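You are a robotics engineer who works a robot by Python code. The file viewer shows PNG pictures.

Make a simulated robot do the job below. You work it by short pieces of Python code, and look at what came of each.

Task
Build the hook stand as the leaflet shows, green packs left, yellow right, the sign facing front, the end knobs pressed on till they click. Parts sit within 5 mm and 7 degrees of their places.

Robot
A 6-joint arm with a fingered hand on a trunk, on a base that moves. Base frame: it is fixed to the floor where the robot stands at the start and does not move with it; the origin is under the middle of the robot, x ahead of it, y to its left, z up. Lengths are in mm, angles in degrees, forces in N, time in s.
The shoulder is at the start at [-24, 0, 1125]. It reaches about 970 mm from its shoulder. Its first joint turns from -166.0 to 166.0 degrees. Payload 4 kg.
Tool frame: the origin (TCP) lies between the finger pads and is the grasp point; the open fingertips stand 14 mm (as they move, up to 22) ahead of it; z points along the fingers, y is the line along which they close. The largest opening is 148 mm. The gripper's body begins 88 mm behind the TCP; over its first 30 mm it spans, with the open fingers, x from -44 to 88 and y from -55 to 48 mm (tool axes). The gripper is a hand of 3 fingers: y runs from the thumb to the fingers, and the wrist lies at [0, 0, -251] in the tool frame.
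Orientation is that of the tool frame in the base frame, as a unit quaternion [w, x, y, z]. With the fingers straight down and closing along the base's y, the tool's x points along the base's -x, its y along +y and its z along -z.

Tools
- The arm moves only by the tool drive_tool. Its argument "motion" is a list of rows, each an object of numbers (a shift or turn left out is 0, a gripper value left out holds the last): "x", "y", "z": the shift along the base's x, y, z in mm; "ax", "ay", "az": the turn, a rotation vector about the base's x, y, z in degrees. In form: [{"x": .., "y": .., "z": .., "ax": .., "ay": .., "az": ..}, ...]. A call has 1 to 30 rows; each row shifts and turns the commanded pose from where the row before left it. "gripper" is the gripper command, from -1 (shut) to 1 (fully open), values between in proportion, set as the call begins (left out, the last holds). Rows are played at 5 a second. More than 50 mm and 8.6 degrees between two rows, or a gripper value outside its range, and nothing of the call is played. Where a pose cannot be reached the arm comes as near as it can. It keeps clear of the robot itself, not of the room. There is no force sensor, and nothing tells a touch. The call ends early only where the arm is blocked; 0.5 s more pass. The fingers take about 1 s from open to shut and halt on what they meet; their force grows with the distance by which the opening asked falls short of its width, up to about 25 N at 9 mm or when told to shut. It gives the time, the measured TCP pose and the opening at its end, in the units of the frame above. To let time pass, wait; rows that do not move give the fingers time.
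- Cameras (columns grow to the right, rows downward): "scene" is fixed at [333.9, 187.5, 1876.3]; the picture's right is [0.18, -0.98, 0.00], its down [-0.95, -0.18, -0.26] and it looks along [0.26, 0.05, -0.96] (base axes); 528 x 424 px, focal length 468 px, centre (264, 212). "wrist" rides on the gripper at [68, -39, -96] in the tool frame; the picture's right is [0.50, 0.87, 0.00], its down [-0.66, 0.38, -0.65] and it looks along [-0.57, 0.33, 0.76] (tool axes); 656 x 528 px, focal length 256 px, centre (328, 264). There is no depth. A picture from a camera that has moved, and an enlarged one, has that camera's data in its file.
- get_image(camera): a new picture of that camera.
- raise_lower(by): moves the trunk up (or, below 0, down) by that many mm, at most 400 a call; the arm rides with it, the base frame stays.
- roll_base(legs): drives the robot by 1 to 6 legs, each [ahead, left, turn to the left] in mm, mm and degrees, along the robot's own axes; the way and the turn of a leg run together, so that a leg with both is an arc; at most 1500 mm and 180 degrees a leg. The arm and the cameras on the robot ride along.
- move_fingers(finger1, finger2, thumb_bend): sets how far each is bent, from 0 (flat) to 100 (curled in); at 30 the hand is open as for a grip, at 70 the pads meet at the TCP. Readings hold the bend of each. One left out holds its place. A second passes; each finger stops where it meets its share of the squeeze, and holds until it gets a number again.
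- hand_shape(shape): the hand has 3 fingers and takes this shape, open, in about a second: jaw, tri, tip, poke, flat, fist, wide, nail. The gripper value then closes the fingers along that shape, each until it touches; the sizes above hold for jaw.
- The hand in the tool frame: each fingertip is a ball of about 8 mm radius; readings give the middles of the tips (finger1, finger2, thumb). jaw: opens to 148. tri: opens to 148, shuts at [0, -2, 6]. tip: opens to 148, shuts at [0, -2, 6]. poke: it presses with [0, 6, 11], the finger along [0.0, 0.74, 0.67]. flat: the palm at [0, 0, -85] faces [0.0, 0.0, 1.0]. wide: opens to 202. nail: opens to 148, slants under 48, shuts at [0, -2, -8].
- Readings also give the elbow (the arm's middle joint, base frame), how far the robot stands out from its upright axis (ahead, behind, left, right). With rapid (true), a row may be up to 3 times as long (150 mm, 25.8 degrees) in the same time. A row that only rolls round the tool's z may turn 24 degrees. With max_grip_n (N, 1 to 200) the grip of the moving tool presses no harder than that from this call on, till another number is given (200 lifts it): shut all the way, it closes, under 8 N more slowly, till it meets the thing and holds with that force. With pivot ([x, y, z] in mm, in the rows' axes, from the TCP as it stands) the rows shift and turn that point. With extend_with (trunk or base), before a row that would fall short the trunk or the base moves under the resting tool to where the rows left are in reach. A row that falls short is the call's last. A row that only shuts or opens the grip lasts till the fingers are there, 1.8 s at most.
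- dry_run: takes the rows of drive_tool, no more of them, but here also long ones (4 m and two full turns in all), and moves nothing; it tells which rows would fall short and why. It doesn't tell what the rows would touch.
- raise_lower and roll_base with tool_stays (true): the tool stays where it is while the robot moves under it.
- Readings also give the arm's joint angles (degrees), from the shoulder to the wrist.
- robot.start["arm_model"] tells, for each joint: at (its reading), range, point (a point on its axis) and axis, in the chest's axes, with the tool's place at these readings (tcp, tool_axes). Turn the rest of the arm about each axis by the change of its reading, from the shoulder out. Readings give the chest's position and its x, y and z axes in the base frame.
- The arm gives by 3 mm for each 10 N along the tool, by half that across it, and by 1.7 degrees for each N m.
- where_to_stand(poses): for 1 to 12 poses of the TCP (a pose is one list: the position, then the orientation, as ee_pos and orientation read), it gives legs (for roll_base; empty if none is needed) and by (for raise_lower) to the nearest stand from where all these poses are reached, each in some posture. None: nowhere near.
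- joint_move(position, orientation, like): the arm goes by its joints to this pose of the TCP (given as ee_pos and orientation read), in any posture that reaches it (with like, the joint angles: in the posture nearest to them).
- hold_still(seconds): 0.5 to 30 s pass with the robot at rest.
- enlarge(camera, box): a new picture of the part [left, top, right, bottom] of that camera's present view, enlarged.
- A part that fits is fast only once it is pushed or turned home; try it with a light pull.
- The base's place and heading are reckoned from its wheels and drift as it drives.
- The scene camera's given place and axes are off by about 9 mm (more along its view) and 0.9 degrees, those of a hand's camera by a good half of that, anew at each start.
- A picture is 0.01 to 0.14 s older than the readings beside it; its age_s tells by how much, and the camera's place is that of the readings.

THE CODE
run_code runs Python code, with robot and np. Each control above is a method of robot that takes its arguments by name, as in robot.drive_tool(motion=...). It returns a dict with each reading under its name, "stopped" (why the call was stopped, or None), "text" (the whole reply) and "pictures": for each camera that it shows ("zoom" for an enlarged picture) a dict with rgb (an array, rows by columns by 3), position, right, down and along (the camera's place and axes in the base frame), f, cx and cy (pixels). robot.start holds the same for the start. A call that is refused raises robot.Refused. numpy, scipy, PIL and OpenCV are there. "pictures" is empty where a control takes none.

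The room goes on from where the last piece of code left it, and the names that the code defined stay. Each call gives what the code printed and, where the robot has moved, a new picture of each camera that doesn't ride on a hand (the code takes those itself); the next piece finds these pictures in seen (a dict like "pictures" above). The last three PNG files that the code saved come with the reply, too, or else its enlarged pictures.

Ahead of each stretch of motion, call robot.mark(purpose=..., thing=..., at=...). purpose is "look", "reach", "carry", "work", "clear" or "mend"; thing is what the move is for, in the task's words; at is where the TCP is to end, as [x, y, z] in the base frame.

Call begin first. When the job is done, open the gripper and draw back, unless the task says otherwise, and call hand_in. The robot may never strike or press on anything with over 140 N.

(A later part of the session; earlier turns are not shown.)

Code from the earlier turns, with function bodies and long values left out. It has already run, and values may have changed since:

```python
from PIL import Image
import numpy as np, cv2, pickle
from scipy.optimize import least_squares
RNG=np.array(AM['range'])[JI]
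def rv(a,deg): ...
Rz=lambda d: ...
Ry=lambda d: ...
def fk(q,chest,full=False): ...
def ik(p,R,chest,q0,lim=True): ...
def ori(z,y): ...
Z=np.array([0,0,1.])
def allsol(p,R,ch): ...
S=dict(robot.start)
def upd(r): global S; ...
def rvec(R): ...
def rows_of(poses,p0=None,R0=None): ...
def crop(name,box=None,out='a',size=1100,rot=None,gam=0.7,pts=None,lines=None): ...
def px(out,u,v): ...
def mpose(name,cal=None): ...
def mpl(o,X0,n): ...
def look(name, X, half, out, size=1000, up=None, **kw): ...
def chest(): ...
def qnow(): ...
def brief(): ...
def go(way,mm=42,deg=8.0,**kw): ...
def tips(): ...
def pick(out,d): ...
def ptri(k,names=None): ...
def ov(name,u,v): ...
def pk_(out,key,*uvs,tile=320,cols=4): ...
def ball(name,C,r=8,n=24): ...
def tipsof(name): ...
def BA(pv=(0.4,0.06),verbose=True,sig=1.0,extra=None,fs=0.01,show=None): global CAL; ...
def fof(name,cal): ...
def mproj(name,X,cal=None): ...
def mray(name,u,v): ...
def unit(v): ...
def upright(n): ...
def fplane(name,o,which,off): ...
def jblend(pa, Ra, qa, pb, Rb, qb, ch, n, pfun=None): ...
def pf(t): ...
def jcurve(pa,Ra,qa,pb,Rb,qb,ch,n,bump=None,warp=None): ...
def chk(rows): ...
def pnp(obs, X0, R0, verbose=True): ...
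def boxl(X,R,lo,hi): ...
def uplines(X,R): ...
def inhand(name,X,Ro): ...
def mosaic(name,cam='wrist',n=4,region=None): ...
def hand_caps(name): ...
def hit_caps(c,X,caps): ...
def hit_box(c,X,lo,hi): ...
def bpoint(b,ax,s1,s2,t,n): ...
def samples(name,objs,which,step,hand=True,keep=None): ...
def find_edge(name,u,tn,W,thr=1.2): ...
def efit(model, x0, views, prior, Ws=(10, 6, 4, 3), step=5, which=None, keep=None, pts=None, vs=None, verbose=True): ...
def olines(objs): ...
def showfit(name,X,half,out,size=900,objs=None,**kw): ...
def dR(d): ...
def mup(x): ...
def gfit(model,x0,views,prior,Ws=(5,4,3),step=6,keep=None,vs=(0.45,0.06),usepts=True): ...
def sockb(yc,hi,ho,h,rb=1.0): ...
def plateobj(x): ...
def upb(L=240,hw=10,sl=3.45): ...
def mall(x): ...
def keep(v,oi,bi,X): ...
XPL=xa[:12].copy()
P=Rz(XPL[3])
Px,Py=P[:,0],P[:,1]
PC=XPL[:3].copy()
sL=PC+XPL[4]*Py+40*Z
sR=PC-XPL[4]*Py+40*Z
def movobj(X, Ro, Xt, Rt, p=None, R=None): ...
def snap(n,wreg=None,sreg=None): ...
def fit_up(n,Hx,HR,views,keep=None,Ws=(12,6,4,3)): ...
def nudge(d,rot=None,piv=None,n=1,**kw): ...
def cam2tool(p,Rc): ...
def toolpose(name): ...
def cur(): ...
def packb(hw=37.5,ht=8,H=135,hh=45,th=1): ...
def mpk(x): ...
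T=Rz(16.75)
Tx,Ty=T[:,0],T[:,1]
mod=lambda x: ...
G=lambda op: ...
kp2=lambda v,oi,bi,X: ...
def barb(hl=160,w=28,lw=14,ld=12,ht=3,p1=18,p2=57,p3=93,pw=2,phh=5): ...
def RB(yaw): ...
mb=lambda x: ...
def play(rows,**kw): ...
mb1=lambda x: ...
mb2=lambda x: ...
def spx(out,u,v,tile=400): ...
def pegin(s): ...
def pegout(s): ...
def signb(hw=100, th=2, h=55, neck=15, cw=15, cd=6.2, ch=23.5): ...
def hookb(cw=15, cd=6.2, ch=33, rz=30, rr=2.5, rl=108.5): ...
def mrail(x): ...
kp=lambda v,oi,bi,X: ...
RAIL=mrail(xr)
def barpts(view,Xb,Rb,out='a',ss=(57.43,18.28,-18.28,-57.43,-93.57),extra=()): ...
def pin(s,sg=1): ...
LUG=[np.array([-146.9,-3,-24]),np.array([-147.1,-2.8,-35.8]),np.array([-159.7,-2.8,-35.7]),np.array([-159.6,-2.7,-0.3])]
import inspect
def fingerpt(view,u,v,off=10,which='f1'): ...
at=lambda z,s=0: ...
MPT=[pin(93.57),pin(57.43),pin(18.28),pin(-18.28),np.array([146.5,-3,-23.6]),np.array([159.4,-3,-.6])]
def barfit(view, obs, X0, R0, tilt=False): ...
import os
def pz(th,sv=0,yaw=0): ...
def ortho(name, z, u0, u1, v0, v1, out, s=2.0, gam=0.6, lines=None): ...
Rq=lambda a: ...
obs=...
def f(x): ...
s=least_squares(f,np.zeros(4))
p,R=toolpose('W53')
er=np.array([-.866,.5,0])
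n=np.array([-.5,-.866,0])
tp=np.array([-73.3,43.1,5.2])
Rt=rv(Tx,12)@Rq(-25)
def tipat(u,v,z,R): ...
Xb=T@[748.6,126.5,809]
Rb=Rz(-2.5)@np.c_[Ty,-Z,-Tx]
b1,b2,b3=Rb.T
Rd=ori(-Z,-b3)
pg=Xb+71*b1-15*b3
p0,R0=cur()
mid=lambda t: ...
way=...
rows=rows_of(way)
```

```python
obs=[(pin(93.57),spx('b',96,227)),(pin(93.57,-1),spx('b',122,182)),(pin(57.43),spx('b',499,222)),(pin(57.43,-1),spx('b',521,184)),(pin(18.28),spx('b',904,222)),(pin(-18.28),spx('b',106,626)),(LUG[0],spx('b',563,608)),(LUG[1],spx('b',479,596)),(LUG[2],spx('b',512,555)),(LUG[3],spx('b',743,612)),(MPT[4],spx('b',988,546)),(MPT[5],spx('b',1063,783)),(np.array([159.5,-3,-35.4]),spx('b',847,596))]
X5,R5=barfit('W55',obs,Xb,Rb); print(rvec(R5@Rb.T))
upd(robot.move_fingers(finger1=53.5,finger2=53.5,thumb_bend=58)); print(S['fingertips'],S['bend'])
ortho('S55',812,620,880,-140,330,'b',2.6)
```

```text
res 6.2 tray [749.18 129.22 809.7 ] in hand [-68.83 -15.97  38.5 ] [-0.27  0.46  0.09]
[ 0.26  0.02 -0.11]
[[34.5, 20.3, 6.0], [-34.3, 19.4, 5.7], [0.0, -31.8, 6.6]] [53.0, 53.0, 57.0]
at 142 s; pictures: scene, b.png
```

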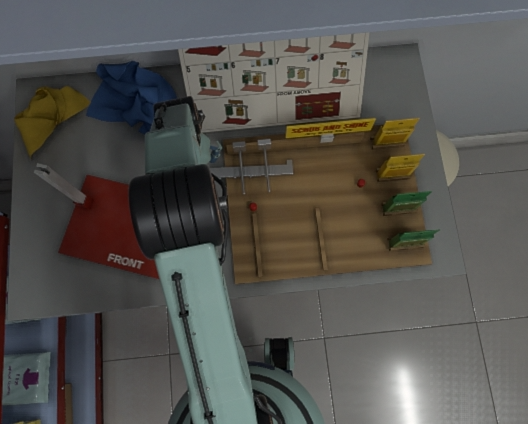

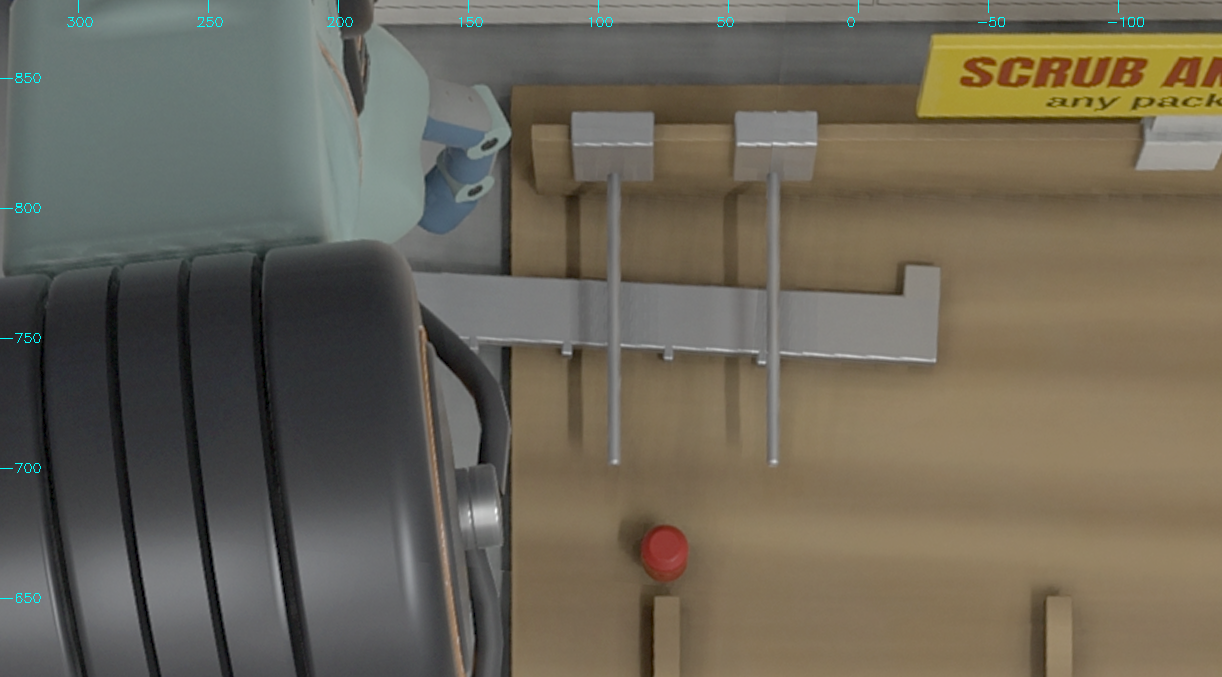

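```python
p0,R0=cur(); b1,b2,b3=R5.T
way=[(p0+1.5*b1+[0,0,-12],R0),(p0+2.2*b1+[0,0,-22],R0),(p0+2.2*b1+[0,0,-28],R0),(p0+2.2*b1+0.8*b3+[0,0,-31.1],R0)]
play(rows_of(way)); print(S['fingertips'],T.T@cur()[0])
upd(robot.move_fingers(thumb_bend=76)); print(S['fingertips'],S['bend'])
snap('56'); look('W56',cur()[0]+Z*-8,55,'a',1000,gam=.55); barpts('W56',X5,R5,'b',ss=(93.57,18.28,-18.28,-57.43),extra=[('lug','W56',X5+R5@[153,-3,-20],25)])
```

```text
t 143.2 p [675.68 411.98 815.59] z [-0.004, -0.004, -1.0] y [0.97, 0.245, -0.005] gap 46.9 q [-7.2 44.6 91.9 -1.7 36.2 10.7] stop None
[[34.5, 20.3, 6.0], [-34.3, 19.4, 5.7], [0.0, -31.8, 6.6]] [765.74 199.78 815.59]
[[35.1, 22.4, 6.4], [-33.5, 23.0, 7.3], [0.7, -13.1, 8.2]] [52.0, 52.0, 69.0]
at 144 s; pictures: scene, a.png, b.png
```

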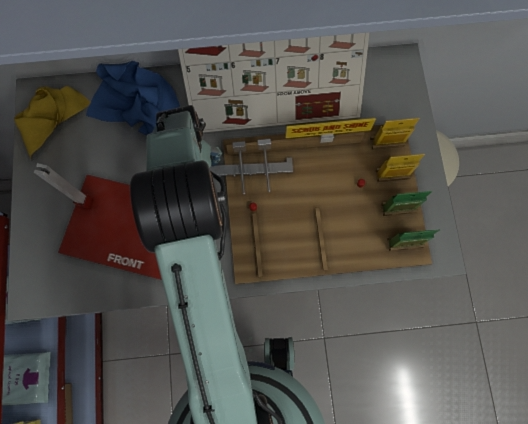

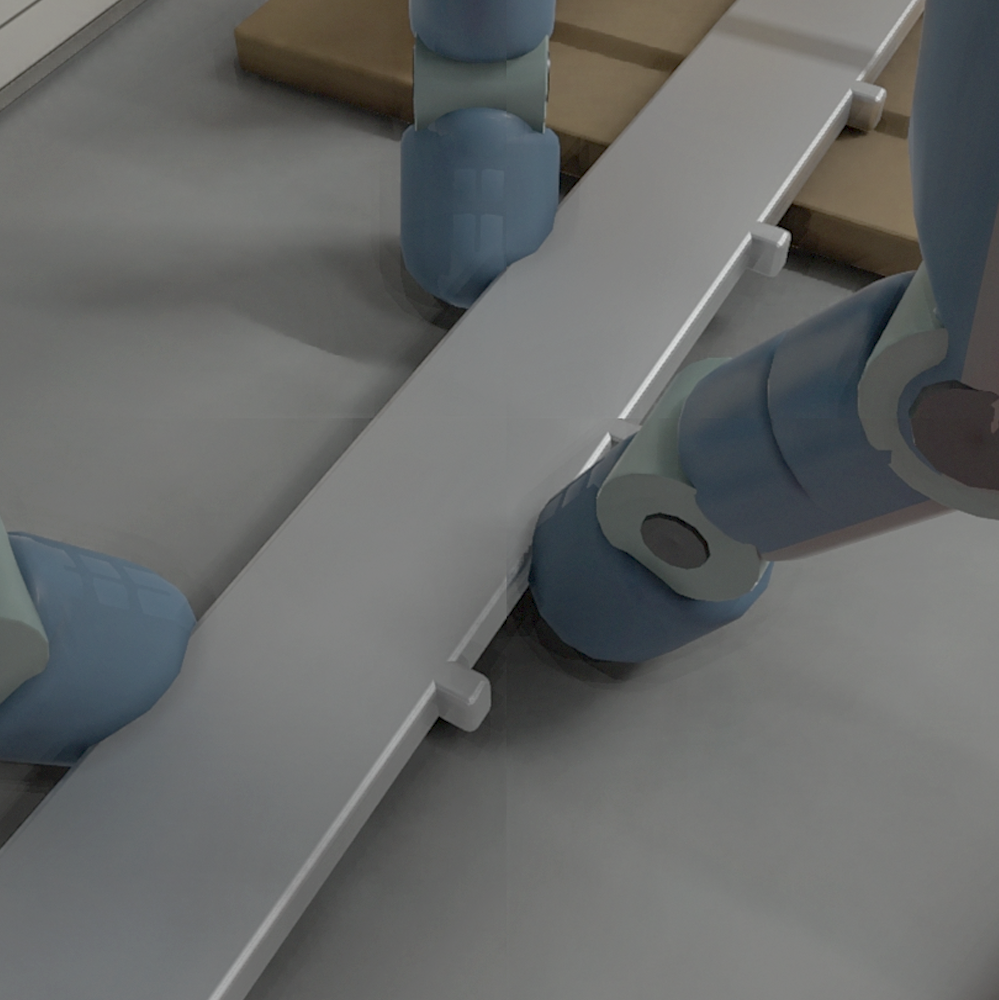

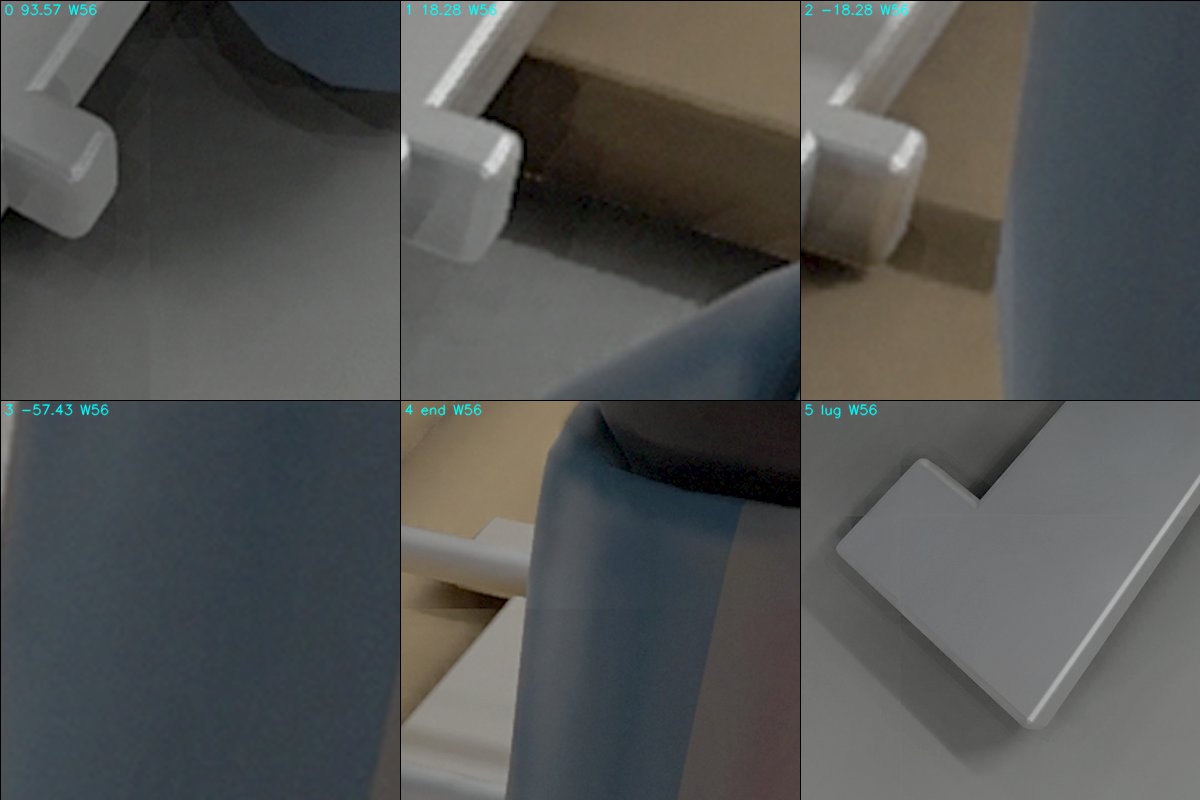

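```python
obs=[(pin(93.57,-1),spx('b',28,90)),(pin(18.28,-1),spx('b',427,105)),(pin(-18.28,-1),spx('b',830,103)),(LUG[2],spx('b',495,518)),(MPT[4],spx('b',978,504)),(MPT[5],spx('b',1030,722)),(np.array([159.5,-3,-35.4]),spx('b',840,550)),(np.array([147.5,-3,-35.4]),spx('b',922,462))]
X6,R6=barfit('W56',obs,X5,R5,True); HB=inhand('W56',X6,R6); print(rvec(R6@R5.T))
p0,R0=cur(); b1=R6[:,0].copy(); b1[2]=0
robot.mark(purpose='carry',thing='crossbar',at=[543,524,1040])
play(rows_of([(p0+[0,0,2.5],R0),(p0+[0,0,5.5],R0),(p0+[0,0,7.5],R0)])); print(S['fingertips'],S['bend'])
snap('57'); p,R=cur(); Xe,Re=p+R@HB[0],R@HB[1]
look('W57',cur()[0]+Z*-8,55,'a',1000,gam=.55); barpts('W57',Xe,Re,'b',ss=(93.57,18.28,-18.28),extra=[('lug','W57',Xe+Re@[153,-3,-20],25)])
```

```text
res 5.6 tray [755.34 129.22 811.11] in hand [-71.14  -7.99   7.58] [-1.44 -0.56  0.42]
[-0.67 -1.37 -0.53]
t 145.5 p [676.26 412.41 823.91] z [-0.001, -0.002, -1.0] y [0.969, 0.245, -0.002] gap 34.0 q [-7.1 43.9 91.9 -1.6 36.9 10.5] stop None
[[33.9, 19.4, 5.9], [-33.8, 21.1, 6.9], [0.6, -15.1, 9.1]] [53.0, 53.0, 69.0]
at 145 s; pictures: scene, a.png, b.png
```

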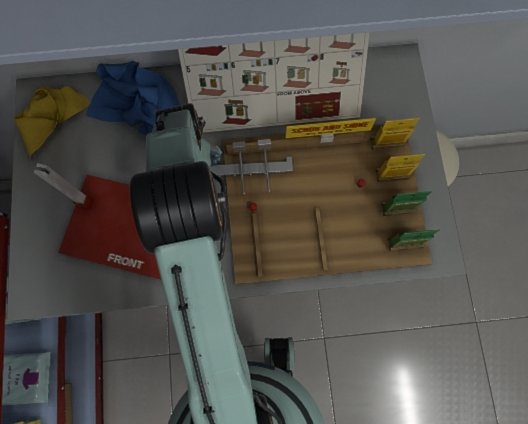

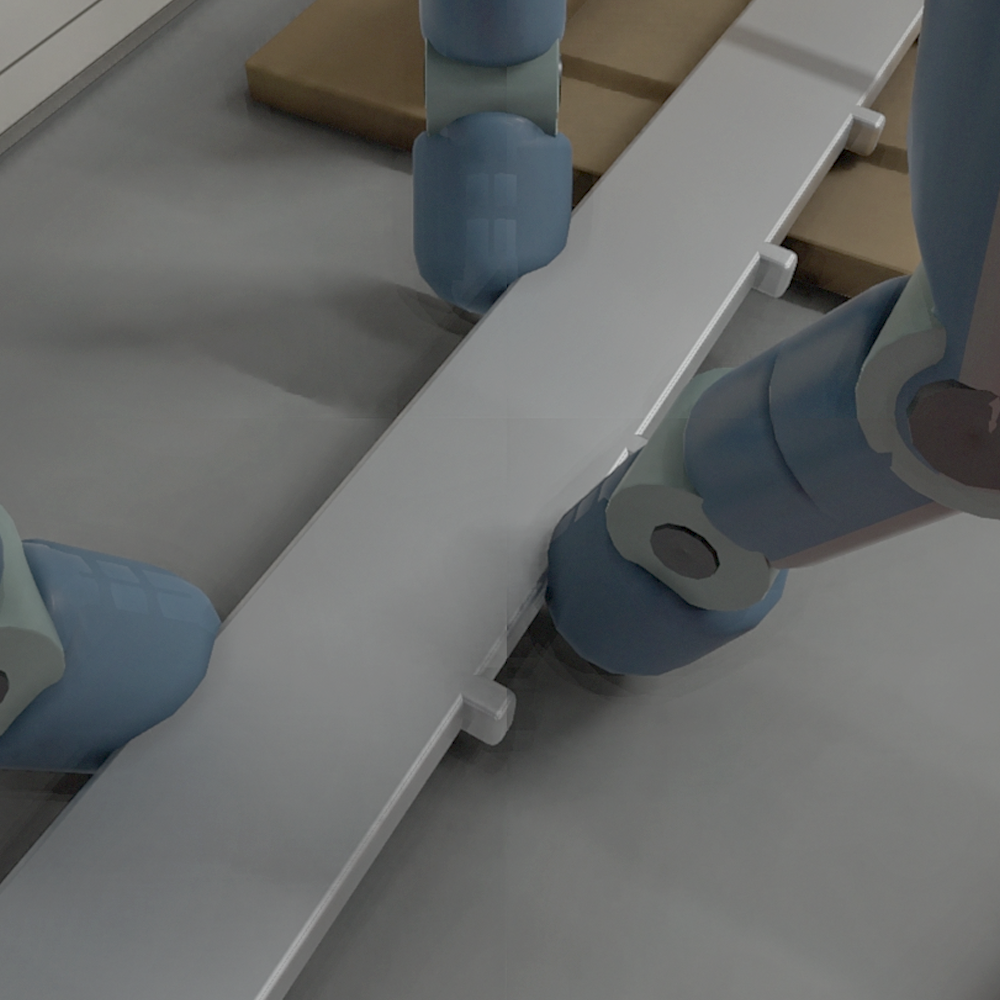

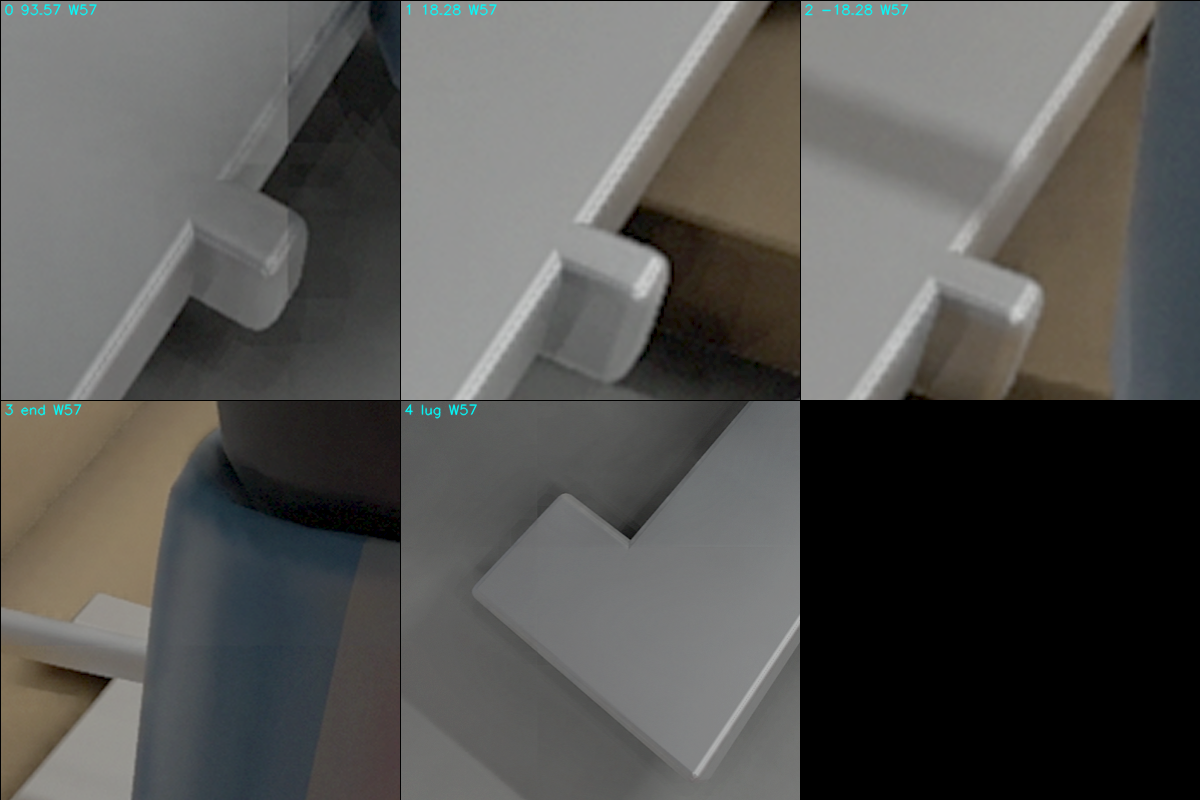

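```python
obs=[(pin(93.57),spx('b',190,221)),(pin(93.57,-1),spx('b',218,180)),(pin(18.28),spx('b',557,251)),(pin(18.28,-1),spx('b',577,222)),(pin(-18.28),spx('b',934,278)),(pin(-18.28,-1),spx('b',950,252)),(LUG[2],spx('b',100,594)),(MPT[4],spx('b',629,548)),(MPT[5],spx('b',697,773)),(np.array([159.5,-3,-35.4]),spx('b',476,593)),(np.array([147.5,-3,-35.4]),spx('b',566,496))]
X7,R7=barfit('W57',obs,Xe,Re,True); HB=inhand('W57',X7,R7)
for m in ([-160,3,0],[-160,3,-36],[160,3,0],[37,0,-24],[71,0,0],[105,0,-24]): print(m,(T.T@(X7+R7@m)).round(1),(HB[0]+HB[1]@m).round(1))
```

```text
res 7.1 tray [754.47 128.96 812.56] in hand [-71.5   -8.76  11.46] [-6.36  1.22 -0.51]
[-160, 3, 0] [749.3 -30.9 806.5] [-231.4   -6.8   17.7]
[-160, 3, -36] [785.1 -32.2 810.4] [-231.1   29.    13.8]
[160, 3, 0] [760.3 288.9 812.7] [ 88.5 -10.1  11.1]
[37, 0, -24] [779.6 165.1 815.9] [-34.3  14.7   8. ]
[71, 0, 0] [756.9 199.9 813.9] [-0.5 -9.5 10. ]
[105, 0, -24] [781.9 233.  817.2] [33.7 14.   6.6]
at 145 s; pictures: none, as the robot has not moved
```

```python
p0,R0=cur(); b1=unit(np.r_[R7[:2,0],0])
way=[(p0+s*b1+[0,0,z],R0) for s,z in [(8,1.5),(32,3),(66,4.5),(100,6),(128,7),(142,8)]]
play(rows_of(way)); print(S['fingertips'],S['bend'])
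snap('58',sreg=[0,90,270,300]); p,R=cur(); Xe,Re=p+R@HB[0],R@HB[1]
crop('W58',None,'a',1000,gam=.55); barpts('W58',Xe,Re,'b',ss=(93.57,18.28,-18.28),extra=[('lug','W58',Xe+Re@[153,-3,-20],25)])
```

```text
t 147.0 p [640.54 550.83 830.88] z [-0.004, -0.002, -1.0] y [0.97, 0.245, -0.005] gap 33.9 q [-20.9  47.9  82.1  -3.9  43.3  25.7] stop None
[[33.9, 19.4, 5.9], [-33.8, 21.1, 6.9], [0.6, -15.1, 9.1]] [53.0, 53.0, 69.0]
at 147 s; pictures: scene, a.png, b.png
```

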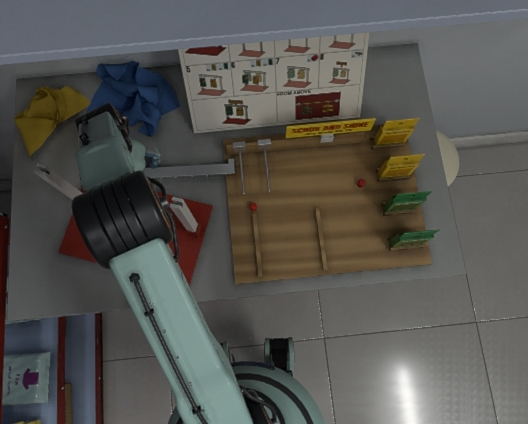

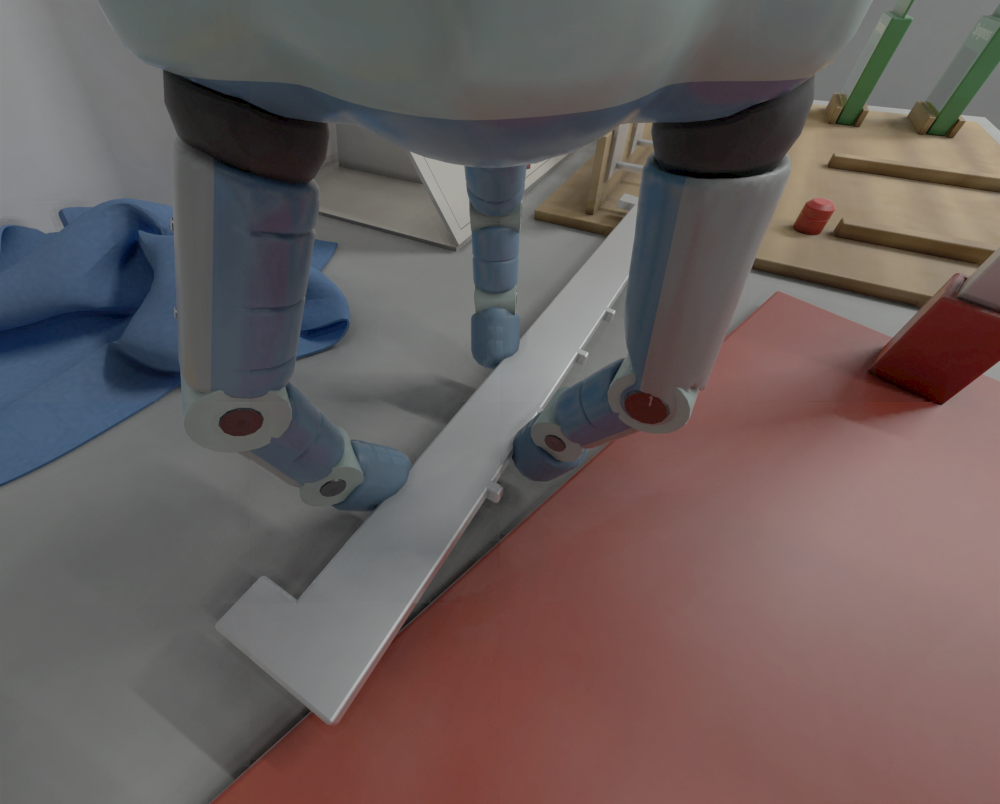

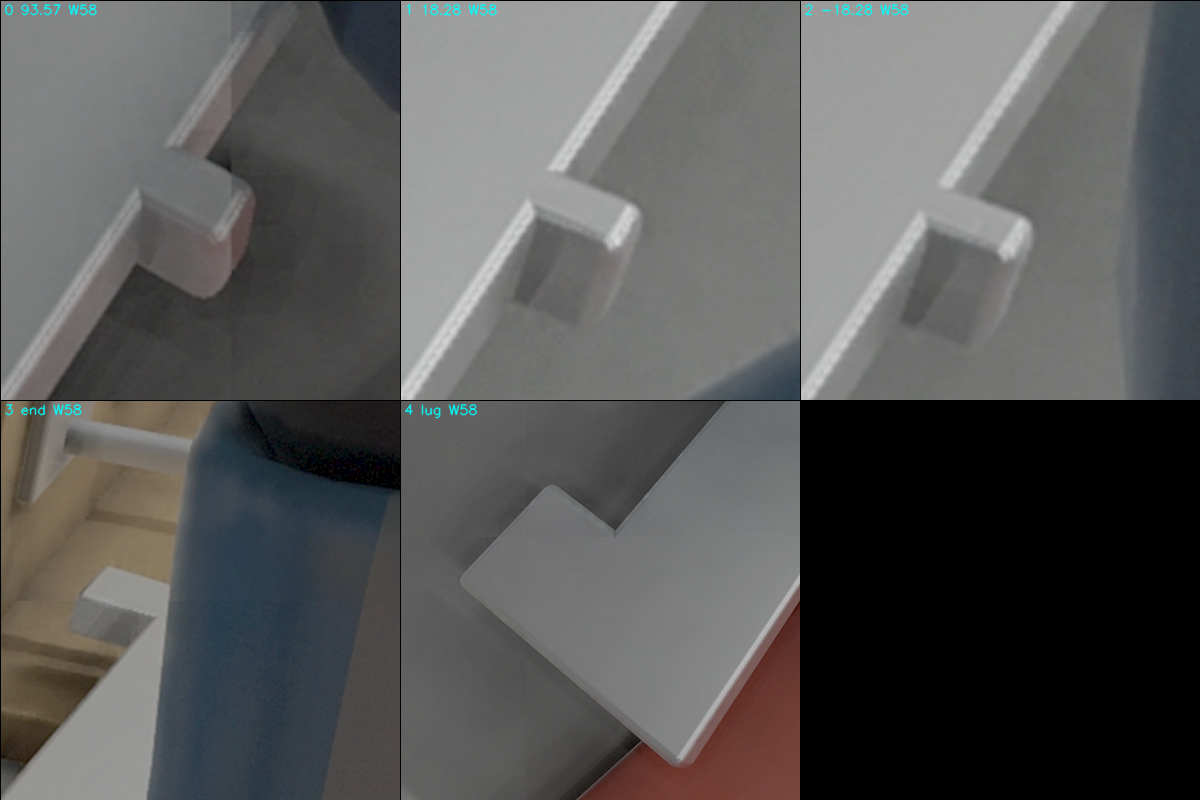

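```python
obs=[(pin(93.57),spx('b',137,189)),(pin(93.57,-1),spx('b',167,147)),(pin(18.28),spx('b',529,200)),(pin(18.28,-1),spx('b',549,171)),(pin(-18.28),spx('b',921,211)),(pin(-18.28,-1),spx('b',939,186)),(LUG[2],spx('b',110,567)),(LUG[1],spx('b',80,599)),(LUG[0],spx('b',157,617)),(MPT[4],spx('b',614,537)),(MPT[5],spx('b',681,760)),(np.array([159.5,-3,-35.4]),spx('b',464,580)),(np.array([147.5,-3,-35.4]),spx('b',551,487))]
X8,R8=barfit('W58',obs,Xe,Re,True); HB=inhand('W58',X8,R8)
for m in ([-160,3,0],[-160,3,-36],[160,3,0],[37,0,-24],[71,0,0],[105,0,-24]): print(m,(T.T@(X8+R8@m)).round(1),(HB[0]+HB[1]@m).round(1))
print(XPL, PC, sL, sR, Px)
```

```text
res 7.0 tray [760.35 271.86 818.52] in hand [-71.45  -8.48  12.46] [-6.63  2.09 -0.78]
[-160, 3, 0] [755.9 112.1 810. ] [-231.2   -5.6   21.1]
[-160, 3, -36] [791.7 110.9 814. ] [-230.8   30.1   17. ]
[160, 3, 0] [765.4 431.8 821.1] [ 88.5 -10.6   9.7]
[37, 0, -24] [785.3 308.  822.5] [-34.2  14.8   8.4]
[71, 0, 0] [762.5 342.8 821. ] [-0.5 -9.6  9.9]
[105, 0, -24] [787.3 375.9 824.8] [33.7 13.7  5.9]
[542.94 523.54 807.78  -3.26 135.33  10.19  13.9   40.01 130.08  70.05 160.08   7.7 ] [542.94 523.54 807.78] [550.64 658.65 847.78] [535.24 388.44 847.78] [ 1.   -0.06  0.  ]
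at 147 s; pictures: none, as the robot has not moved
```

```python
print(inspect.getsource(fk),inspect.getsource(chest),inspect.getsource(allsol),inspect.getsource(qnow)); print(RNG)
am=robot.start['arm_model']; print(am)
crop('S47',None,'a',1100);
```

```text
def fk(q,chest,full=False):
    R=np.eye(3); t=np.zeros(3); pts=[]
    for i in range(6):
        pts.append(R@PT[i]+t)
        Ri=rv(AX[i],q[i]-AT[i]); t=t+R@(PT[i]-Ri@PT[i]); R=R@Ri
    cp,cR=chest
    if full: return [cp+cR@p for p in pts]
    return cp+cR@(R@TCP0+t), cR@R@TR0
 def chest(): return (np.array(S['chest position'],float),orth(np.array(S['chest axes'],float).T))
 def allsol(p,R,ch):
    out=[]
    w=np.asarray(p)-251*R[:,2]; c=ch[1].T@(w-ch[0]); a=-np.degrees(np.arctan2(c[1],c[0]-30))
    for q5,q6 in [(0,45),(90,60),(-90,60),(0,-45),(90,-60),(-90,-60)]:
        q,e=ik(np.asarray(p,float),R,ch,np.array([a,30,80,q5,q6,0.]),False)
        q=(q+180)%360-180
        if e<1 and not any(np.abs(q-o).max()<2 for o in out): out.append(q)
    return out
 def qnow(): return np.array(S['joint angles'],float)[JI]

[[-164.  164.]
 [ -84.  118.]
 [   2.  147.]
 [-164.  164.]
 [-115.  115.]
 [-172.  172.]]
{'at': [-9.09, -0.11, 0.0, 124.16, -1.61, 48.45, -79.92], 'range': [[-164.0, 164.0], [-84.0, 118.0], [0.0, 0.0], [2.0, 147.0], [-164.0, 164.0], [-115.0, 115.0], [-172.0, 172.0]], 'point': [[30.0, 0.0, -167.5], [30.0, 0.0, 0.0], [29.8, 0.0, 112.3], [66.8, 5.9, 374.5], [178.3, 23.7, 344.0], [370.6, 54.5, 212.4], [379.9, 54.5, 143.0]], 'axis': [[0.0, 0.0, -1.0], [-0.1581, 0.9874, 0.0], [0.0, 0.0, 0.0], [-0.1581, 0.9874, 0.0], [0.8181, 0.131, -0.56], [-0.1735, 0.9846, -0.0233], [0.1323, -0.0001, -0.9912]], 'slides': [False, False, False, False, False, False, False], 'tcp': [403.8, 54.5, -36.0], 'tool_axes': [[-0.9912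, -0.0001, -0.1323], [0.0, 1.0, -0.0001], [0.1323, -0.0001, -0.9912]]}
at 147 s; pictures: a.png
```

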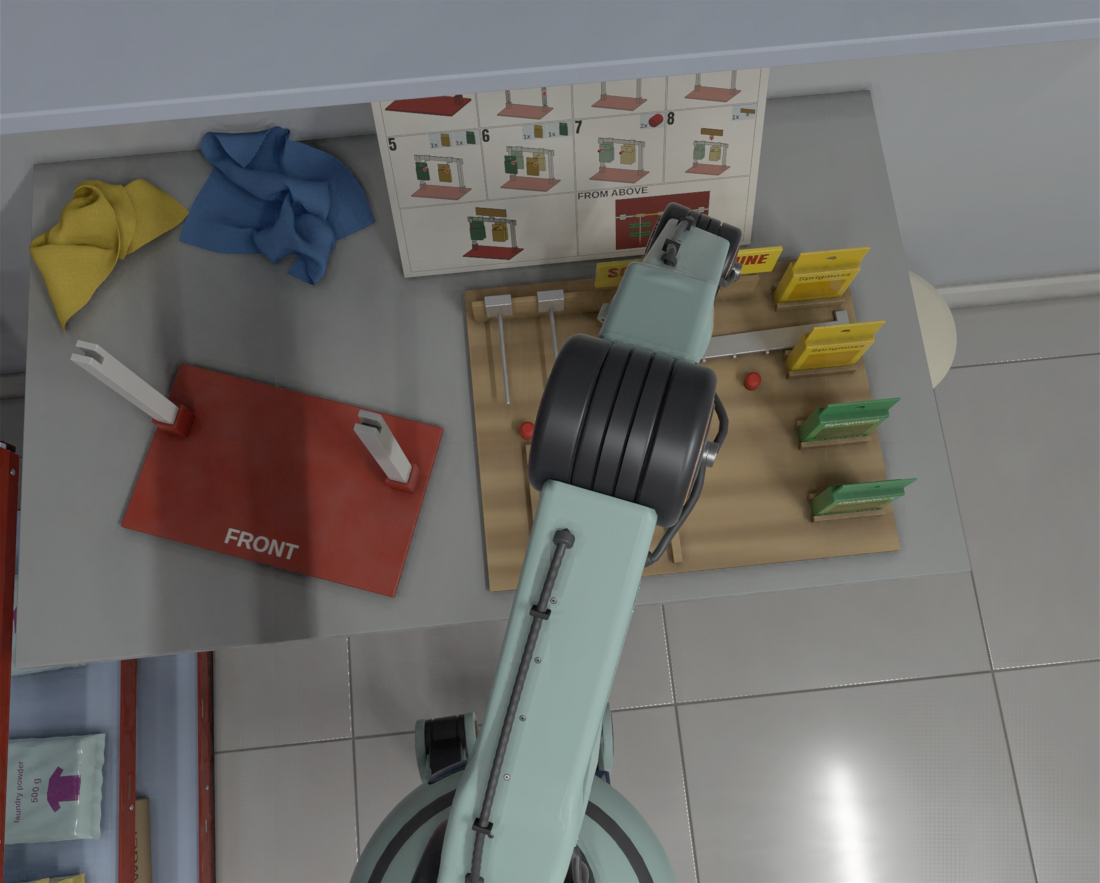

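```python
RU=np.c_[Z,Px,Py]   # upright: long axis up, slot across local y
def mup(x): return [(np.r_[s[:2],807.8]+np.r_[x[6+2*i:8+2*i],0],dR(x[3*i:3*i+3])@RU,upb(240.5)) for i,s in enumerate((sL,sR))]+[plateobj(XPL)]
xu=efit(mup,np.zeros(10),['S47'],[1,1,1,1,1,1,.2,.2,.2,.2],Ws=(8,5,3,3),which=[0,1],step=2,keep=lambda v,oi,bi,X:X[2]>852)
UP=mup(xu)[:2]; TOP=[X+R@[240.5,0,0] for X,R,_ in UP]; print(TOP,[P.T@(t-PC) for t in TOP])
a=showfit('S47',TOP[0]-[0,0,20],40,'a',600); b=showfit('S47',TOP[1]-[0,0,20],40,'b',600)
Image.fromarray(np.hstack([a[:598,:598],b[:598,:598]])).save('a.png'); os.remove('b.png')
def segd(P_,a,b):
    d=b-a; t=np.clip(((P_-a)@d)/(d@d),0,1); return np.linalg.norm(P_-a-t[:,None]*d,axis=1)
def boxd(P_,X,R,lo,hi):
    q=(P_-X)@R; return np.linalg.norm(np.maximum(0,np.maximum(np.array(lo)-q,q-np.array(hi))),axis=1)
def shelfm(P_,r):
    # mm by which spheres stay under the shelf edge as the scene camera sees it
    c,_=mpose('S47'); d1=mray('S47',0,134*2112/1100)[1]; d2=mray('S47',2112,36*2112/1100)[1]; n=unit(np.cross(d1,d2)); n*=np.sign(n@(PC-c)); return ((P_-c)@n-r).min()
def handsph(p,R,rk=62):
    L=[([0,0,z],50) for z in (-105,-140,-175,-210)]+[([0,0,-251],62),([68,-39,-105],24)]
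    for e in ([.866,.5],[-.866,.5],[0,-1]): L+=[([rk*e[0],rk*e[1],-45],15),([(rk+42)/2*e[0],(rk+42)/2*e[1],-68],14),([(rk-8)*e[0],(rk-8)*e[1],-13],13)]
    return p+np.array([a for a,_ in L])@R.T,np.array([r for _,r in L],float)
def armsph(q,ch):
    J=fk(q,ch,True); L=[]
    for a,b,r in [(J[1],J[2],70),(J[2],J[3],70),(J[3],J[4],58)]: L+=[(a+(b-a)*t,r) for t in np.linspace(0,1,5)]
    return np.array([a for a,_ in L]),np.array([r for _,r in L],float)
BARP=np.array([[s,0,e] for s in np.linspace(-160,160,33) for e in (4,-24)]+[[s,0,-36] for s in (-160,-147,147,160)],float)
def report(path,held,obst,ch):
    for i,(p,R,q) in enumerate(path):
        B=p+held@R.T; H,hr=handsph(p,R); A,ar=armsph(q,ch)
        db=min(boxd(B,*o).min() for o in obst); dh=min((boxd(H,*o)-hr).min() for o in obst); da=min((boxd(A,*o)-ar).min() for o in obst)
        ds=(np.linalg.norm(B[:,None]-A[None],axis=2)-ar).min()
        print(i,(P.T@(p-PC)+[0,0,807.8]).round(0),'q',np.round(q),'held',round(db),'hand',round(dh),'arm',round(da),'self',round(ds),'shelf',round(min(shelfm(B,0),shelfm(H,hr),shelfm(A,ar))),'zmin',round(B[:,2].min()),'vmax',round((np.r_[B,H]@Ty).max()))
OBU=[(X,R,[0,-10,-10],[240.5,10,10]) for X,R,_ in UP]+[(T@[875,0,800],T@Ry(18),[0,-220,0],[10,205,330])]
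ch=chest(); p0,R0=cur()
Rbt=np.c_[-Py,Px,Z]; Xbt=(TOP[0]+TOP[1])/2+[0,0,4]
HBn=(HB[0],HB[1])
pS,RS=movobj(p0+R0@HB[0],R0@HB[1],Xbt+[0,0,55],Rbt); print(P.T@(pS-PC),RS,allsol(pS,RS,ch))
```

```text
x [-0.05 -0.03 -0.68 -0.18  0.07  0.44  0.05 -0.   -0.12  0.09] 
sd [0.05 0.03 0.29 0.04 0.04 0.37 0.13 0.19 0.16 0.16]
   S47 147 med 0.25 
[array([ 550.58,  658.88, 1048.3 ]), array([ 535.41,  389.26, 1048.3 ])] [array([ -0.07, 135.55, 240.52]), array([   0.12, -134.49,  240.52])]
[ -8.71 -71.18 288.84] [[-0.02  0.12  0.99]
 [-1.    0.01 -0.02]
 [-0.01 -0.99  0.12]] [array([ -50.05,   29.6 ,  144.64, -113.2 ,  101.67,   -2.44]), array([ 129.96,  -41.21, -120.53, -115.04,  -96.53,  166.01]), array([ -50.05,   29.62,  144.64,   66.82, -101.68,  177.59]), array([ -50.06,  151.91, -120.52,  101.62,  -66.79,   34.72])]
at 147 s; pictures: a.png
```

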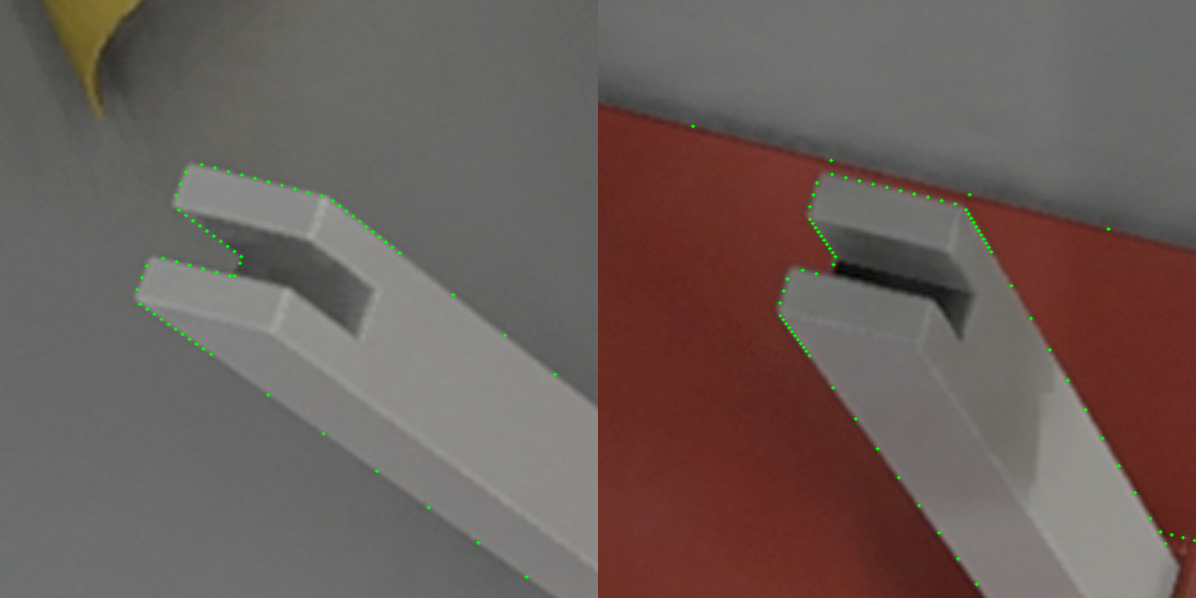

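```python
from scipy.interpolate import BSpline
def plan(pa,Ra,qa,pb,Rb,qb,ch,held,obst,n=30,nc=3,cl=(30,25,25),zmin=None,init=None,extra=None,ramp=(4,4),wt=1.0):
    k=3; m=nc+2; kn=np.r_[[0]*k,np.linspace(0,1,m-k+1),[1]*k]; ts=np.linspace(0,1,n+1); Bm=BSpline.design_matrix(ts,kn,k).toarray()
    A=fk(qa,ch);Bb=fk(qb,ch); ea=rvec(Ra@A[1].T); eb=rvec(Rb@Bb[1].T)
    def mk(x,tt=None):
        C=np.vstack([qa,x.reshape(nc,6),qb]); t_=ts if tt is None else tt; Q=(Bm if tt is None else BSpline.design_matrix(tt,kn,k).toarray())@C; out=[]
        for t,q in zip(t_,Q):
            p,R=fk(q,ch); out.append((p+(1-t)*(pa-A[0])+t*(pb-Bb[0]),dR((1-t)*ea+t*eb)@R,q))
        return out
    def meas(p,R,q):
        H,hr=handsph(p,R); A_,ar=armsph(q,ch); B=p+held@R.T
        return np.array([min(boxd(B,*o).min() for o in obst),min((boxd(H,*o)-hr).min() for o in obst),min((boxd(A_,*o)-ar).min() for o in obst),(np.linalg.norm(B[:,None]-A_[None],axis=2)-ar).min(),min(shelfm(B,0),shelfm(H,hr),shelfm(A_,ar)),B[:,2].min()-808,650-(np.r_[B,H]@Ty).max()])
    want=np.array([cl[0],cl[1],cl[2],50,10,zmin or 40,0.]); ma=np.minimum(want,meas(pa,Ra,qa)); mb=np.minimum(want,meas(pb,Rb,qb))
    def f(x):
        pt=mk(x); r=[]
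        for i in range(1,n+1):
            p,R,q=pt[i]; pp,Rp,qp=pt[i-1]
            r+=[(q-qp)*.5,(p-pp)/6*wt,rvec(R@Rp.T)*.6]
            if i<n:
                w=np.minimum(ma+(want-ma)*min(1,i/ramp[0]),mb+(want-mb)*min(1,(n-i)/ramp[1]))
                r+=[np.maximum(0,w-meas(p,R,q))*1.5,np.maximum(0,RNG[:,0]+3-q)*3,np.maximum(0,q-RNG[:,1]+2.2)*3]
                if extra: r.append(extra(i,p,R,q))
        return np.concatenate(r)
    gr=np.array([kn[i+1:i+k+1].mean() for i in range(1,m-1)])
    x0=np.array([qa+(qb-qa)*t for t in gr]) if init is None else np.array(init,float)
    s=least_squares(f,x0.ravel(),max_nfev=40,diff_step=1e-3)
    # resample to even rows
    fine=mk(s.x,np.linspace(0,1,301)); L=[0]
    for a,b in zip(fine[:-1],fine[1:]): L.append(L[-1]+np.hypot(np.linalg.norm(b[0]-a[0])/44,np.linalg.norm(rvec(b[1]@a[1].T))/9.5) if 0 else L[-1]+max(np.linalg.norm(b[0]-a[0])/44,np.linalg.norm(rvec(b[1]@a[1].T))/8.1))
    L=np.array(L); N=int(np.ceil(L[-1]+1.2)); w=np.ones(N); w[0]=.4; w[-1]=.4; c=np.cumsum(w)/w.sum()*L[-1]
    print('cost',round(s.cost),'rows',N)
    return mk(s.x,np.clip(np.interp(c,L,np.linspace(0,1,301)),0,1))
held=HB[0]+BARP@HB[1].T
qa=ik(p0,R0,ch,qnow())[0]
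pS,RS=movobj(p0+R0@HB[0],R0@HB[1],Xbt+[0,0,50],Rbt); qb=ik(pS,RS,ch,np.array([-50,30,144,-113,101,-2.]))[0]
pL=pS-[0,0,50]; print(qb,ik(pL,RS,ch,qb))
qv=ik(T@[790,345,1050],rv(Py,-30)@R0,ch,qa)[0]; qv2=ik(PC+[20,-20,400],fk((qv+qb)/2,ch)[1],ch,(qv+qb)/2)[0]
import time; t0=time.time()
path=plan(p0,R0,qa,pS,RS,qb,ch,held,OBU,n=26,nc=4,init=[(qa+qv)/2,qv,qv2,(qv2+qb)/2]); print(time.time()-t0)
report(path,held,OBU,ch)
```

```text
[ -49.95   30.62  144.46 -113.14  101.99   -1.64] (array([ -48.96,   40.68,  141.91, -112.46,  104.89,    5.48]), np.float64(3.8422955676926874e-12))
cost 380 rows 23
62.839446783065796
0 [ 93.  29. 837.] q [-21.  47.  83.  -6.  45.  25.] held 43 hand 24 arm 69 self 200 shelf 65 zmin 826 vmax 429
1 [ 85.  19. 852.] q [-23.  45.  84. -12.  48.  24.] held 42 hand 27 arm 59 self 200 shelf 64 zmin 836 vmax 424
2 [ 78.  11. 868.] q [-25.  44.  85. -17.  51.  23.] held 47 hand 36 arm 51 self 200 shelf 66 zmin 845 vmax 418
3 [ 70.   2. 884.] q [-27.  42.  86. -22.  54.  22.] held 49 hand 38 arm 45 self 200 shelf 71 zmin 855 vmax 411
4 [ 62.  -6. 900.] q [-29.  41.  88. -27.  57.  21.] held 58 hand 31 arm 42 self 200 shelf 78 zmin 865 vmax 407
5 [ 55. -14. 915.] q [-31.  39.  90. -32.  60.  19.] held 71 hand 26 arm 43 self 200 shelf 87 zmin 873 vmax 422
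6 [ 48. -21. 930.] q [-33.  38.  92. -36.  63.  18.] held 71 hand 25 arm 45 self 200 shelf 87 zmin 882 vmax 436
7 [ 42. -27. 944.] q [-36.  37.  94. -41.  66.  17.] held 73 hand 26 arm 48 self 200 shelf 68 zmin 890 vmax 449
8 [ 36. -33. 957.] q [-38.  36.  96. -46.  69.  15.] held 75 hand 28 arm 53 self 200 shelf 52 zmin 898 vmax 461
9 [ 31. -37. 969.] q [-40.  36.  98. -50.  72.  14.] held 71 hand 34 arm 61 self 200 shelf 40 zmin 906 vmax 472
10 [ 26. -41. 982.] q [-42.  35. 100. -55.  75.  13.] held 63 hand 34 arm 73 self 200 shelf 32 zmin 915 vmax 480
11 [ 20. -44. 994.] q [-44.  35. 103. -59.  78.  11.] held 54 hand 33 arm 87 self 200 shelf 27 zmin 926 vmax 487
12 [  14.  -47. 1007.] q [-46.  34. 106. -63.  80.  10.] held 45 hand 33 arm 103 self 200 shelf 25 zmin 938 vmax 491
13 [   8.  -49. 1021.] q [-48.  34. 109. -67.  83.   9.] held 39 hand 36 arm 122 self 200 shelf 24 zmin 952 vmax 493
14 [   0.  -51. 1034.] q [-50.  33. 113. -71.  85.   7.] held 34 hand 45 arm 142 self 200 shelf 28 zmin 967 vmax 491
15 [  -8.  -54. 1049.] q [-52.  32. 117. -75.  88.   5.] held 31 hand 55 arm 164 self 200 shelf 36 zmin 984 vmax 486
16 [ -15.  -57. 1063.] q [-54.  31. 121. -79.  90.   4.] held 29 hand 49 arm 185 self 200 shelf 48 zmin 1002 vmax 477
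17 [ -21.  -61. 1076.] q [-56.  30. 125. -83.  93.   2.] held 34 hand 43 arm 205 self 200 shelf 62 zmin 1021 vmax 464
18 [ -25.  -64. 1088.] q [-56.  29. 130. -88.  95.   1.] held 30 hand 37 arm 223 self 200 shelf 78 zmin 1038 vmax 465
19 [ -25.  -67. 1097.] q [-56.  29. 134. -94.  97.  -1.] held 27 hand 30 arm 228 self 199 shelf 97 zmin 1054 vmax 479
20 [ -22.  -69. 1100.] q [ -55.   29.  139. -100.   99.   -2.] held 23 hand 23 arm 217 self 197 shelf 118 zmin 1065 vmax 489
21 [ -14.  -70. 1097.] q [ -52.   30.  143. -109.  101.   -2.] held 20 hand 11 arm 202 self 195 shelf 142 zmin 1068 vmax 495
22 [  -9.  -71. 1092.] q [ -50.   31.  144. -113.  102.   -2.] held 18 hand 4 arm 194 self 194 shelf 153 zmin 1066 vmax 496
at 147 s; pictures: none, as the robot has not moved
```

```python
pS,RS=movobj(p0+R0@HB[0],R0@HB[1],Xbt+[0,0,62]+4*Px,Rbt); qb=ik(pS,RS,ch,qb)[0]; print(qb)
Q=np.array([q for _,_,q in path])
path=plan(p0,R0,qa,pS,RS,qb,ch,held,OBU,n=22,nc=4,cl=(50,38,40),init=[Q[3],Q[9],Q[16],Q[20]],ramp=(4,2))
report(path,held,OBU,ch)
for i in range(0,len(path),3): p,R,q=path[i]; print(i,[(P.T@(p+R@(HB[0]+HB[1]@m)-PC)+[0,0,807.8]).round(0) for m in ([-160,0,-12],[160,0,-12])])
rows=rows_of([(p,R) for p,R,q in path]); chk(rows)
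```

```text
[ -49.45   28.14  144.63 -114.06  101.02   -3.78]
cost 485 rows 23
0 [ 95.  26. 838.] q [-21.  47.  83.  -6.  44.  25.] held 46 hand 27 arm 72 self 200 shelf 64 zmin 828 vmax 426
1 [ 90.  12. 857.] q [-22.  45.  85. -12.  47.  25.] held 50 hand 35 arm 67 self 200 shelf 62 zmin 840 vmax 415
2 [ 83.   1. 875.] q [-24.  42.  86. -18.  50.  24.] held 58 hand 45 arm 61 self 200 shelf 64 zmin 852 vmax 407
3 [ 74.  -7. 894.] q [-26.  40.  88. -23.  53.  23.] held 60 hand 49 arm 57 self 200 shelf 69 zmin 864 vmax 400
4 [ 63. -15. 912.] q [-29.  38.  90. -28.  57.  22.] held 67 hand 41 arm 56 self 200 shelf 77 zmin 876 vmax 400
5 [ 53. -20. 929.] q [-31.  36.  92. -33.  60.  20.] held 80 hand 38 arm 59 self 200 shelf 88 zmin 887 vmax 416
6 [ 42. -25. 946.] q [-34.  35.  94. -37.  63.  19.] held 85 hand 39 arm 63 self 200 shelf 83 zmin 897 vmax 433
7 [ 33. -29. 962.] q [-37.  34.  96. -42.  66.  18.] held 81 hand 41 arm 70 self 200 shelf 64 zmin 908 vmax 448
8 [ 24. -33. 978.] q [-39.  33.  98. -46.  69.  16.] held 76 hand 41 arm 81 self 200 shelf 50 zmin 918 vmax 463
9 [ 15. -35. 992.] q [-42.  32. 100. -50.  73.  14.] held 73 hand 39 arm 93 self 200 shelf 38 zmin 929 vmax 476
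10 [   8.  -37. 1007.] q [-44.  31. 102. -53.  76.  12.] held 68 hand 38 arm 107 self 200 shelf 30 zmin 941 vmax 487
11 [   0.  -39. 1022.] q [-47.  31. 105. -57.  79.  10.] held 63 hand 40 arm 122 self 200 shelf 25 zmin 953 vmax 495
12 [  -7.  -41. 1037.] q [-49.  30. 107. -61.  82.   8.] held 59 hand 48 arm 139 self 200 shelf 22 zmin 968 vmax 501
13 [ -13.  -43. 1052.] q [-51.  30. 110. -65.  85.   6.] held 54 hand 60 arm 156 self 200 shelf 21 zmin 983 vmax 503
14 [ -19.  -46. 1068.] q [-53.  29. 113. -69.  88.   4.] held 50 hand 75 arm 173 self 200 shelf 23 zmin 1000 vmax 501
15 [ -25.  -50. 1083.] q [-55.  28. 117. -73.  90.   2.] held 50 hand 68 arm 191 self 200 shelf 29 zmin 1019 vmax 495
16 [ -30.  -54. 1099.] q [-57.  26. 121. -77.  93.  -0.] held 53 hand 61 arm 209 self 200 shelf 38 zmin 1038 vmax 485
17 [ -33.  -59. 1112.] q [-58.  25. 126. -82.  95.  -2.] held 51 hand 57 arm 224 self 200 shelf 50 zmin 1057 vmax 470
18 [ -33.  -63. 1123.] q [-58.  24. 130. -87.  97.  -4.] held 50 hand 54 arm 238 self 200 shelf 65 zmin 1073 vmax 469
19 [ -30.  -67. 1129.] q [-58.  24. 135. -93.  98.  -5.] held 51 hand 50 arm 238 self 198 shelf 83 zmin 1086 vmax 480
20 [ -24.  -69. 1128.] q [ -56.   25.  139. -100.  100.   -5.] held 48 hand 43 arm 223 self 197 shelf 104 zmin 1092 vmax 489
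21 [ -12.  -70. 1114.] q [ -52.   27.  143. -110.  101.   -5.] held 38 hand 26 arm 202 self 196 shelf 130 zmin 1086 vmax 494
22 [  -5.  -71. 1104.] q [ -49.   28.  145. -114.  101.   -4.] held 30 hand 14 arm 191 self 195 shelf 143 zmin 1078 vmax 494
0 [array([ 179., -190.,  830.]), array([ 66., 110., 830.])]
3 [array([ 221., -181.,  940.]), array([ 21.,  58., 864.])]
6 [array([ 230., -127., 1037.]), array([-24.,  11., 900.])]
9 [array([ 214.,  -50., 1111.]), array([-54., -33., 937.])]
12 [array([ 175.,   34., 1160.]), array([-68., -74., 982.])]
15 [array([ 117.,  102., 1186.]), array([ -69., -112., 1038.])]
18 [array([  53.,  143., 1184.]), array([ -55., -145., 1096.])]
21 [array([   7.,  161., 1121.]), array([  -7., -159., 1110.])]
23 rows; max 23.7 7.8
every row is in reach
fingertips at the last pose, as now bent (base frame): [[541.0, 418.0, 1085.0], [543.0, 486.0, 1085.0], [541.0, 452.0, 1120.0]]
at 147 s; pictures: scene
```

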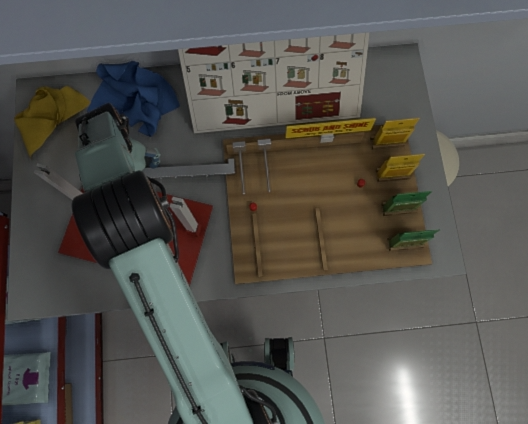

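```python
OBR=[(X,R,b[0],b[1]) for X,R,bx in RAIL for b in bx]
for i,(p,R,q) in enumerate([(p0,R0,qa)]+path[:8]):
    B=p+held@R.T; print(i,[round(min(boxd(B,X,R_,b[0],b[1]).min() for b in bx)) for X,R_,bx in RAIL],[(T.T@(p+R@(HB[0]+HB[1]@m))).round(0) for m in ([-160,0,0],[-160,0,-36])])
```

```text
0 [17, 140, 16, 64] [array([756., 112., 813.]), array([791., 111., 817.])]
1 [10, 129, 6, 57] [array([763., 105., 828.]), array([798., 106., 832.])]
2 [13, 114, 8, 50] [array([778.,  94., 866.]), array([814.,  99., 870.])]
3 [46, 109, 43, 62] [array([793.,  91., 903.]), array([827., 100., 906.])]
4 [79, 111, 75, 92] [array([805.,  95., 940.]), array([839., 108., 941.])]
5 [111, 128, 107, 127] [array([816., 105., 975.]), array([848., 121., 974.])]
6 [142, 156, 138, 164] [array([ 826.,  120., 1008.]), array([ 856.,  139., 1005.])]
7 [172, 189, 168, 199] [array([ 834.,  139., 1039.]), array([ 862.,  161., 1034.])]
8 [200, 225, 196, 231] [array([ 840.,  162., 1067.]), array([ 866.,  186., 1060.])]
at 147 s; pictures: none, as the robot has not moved
```

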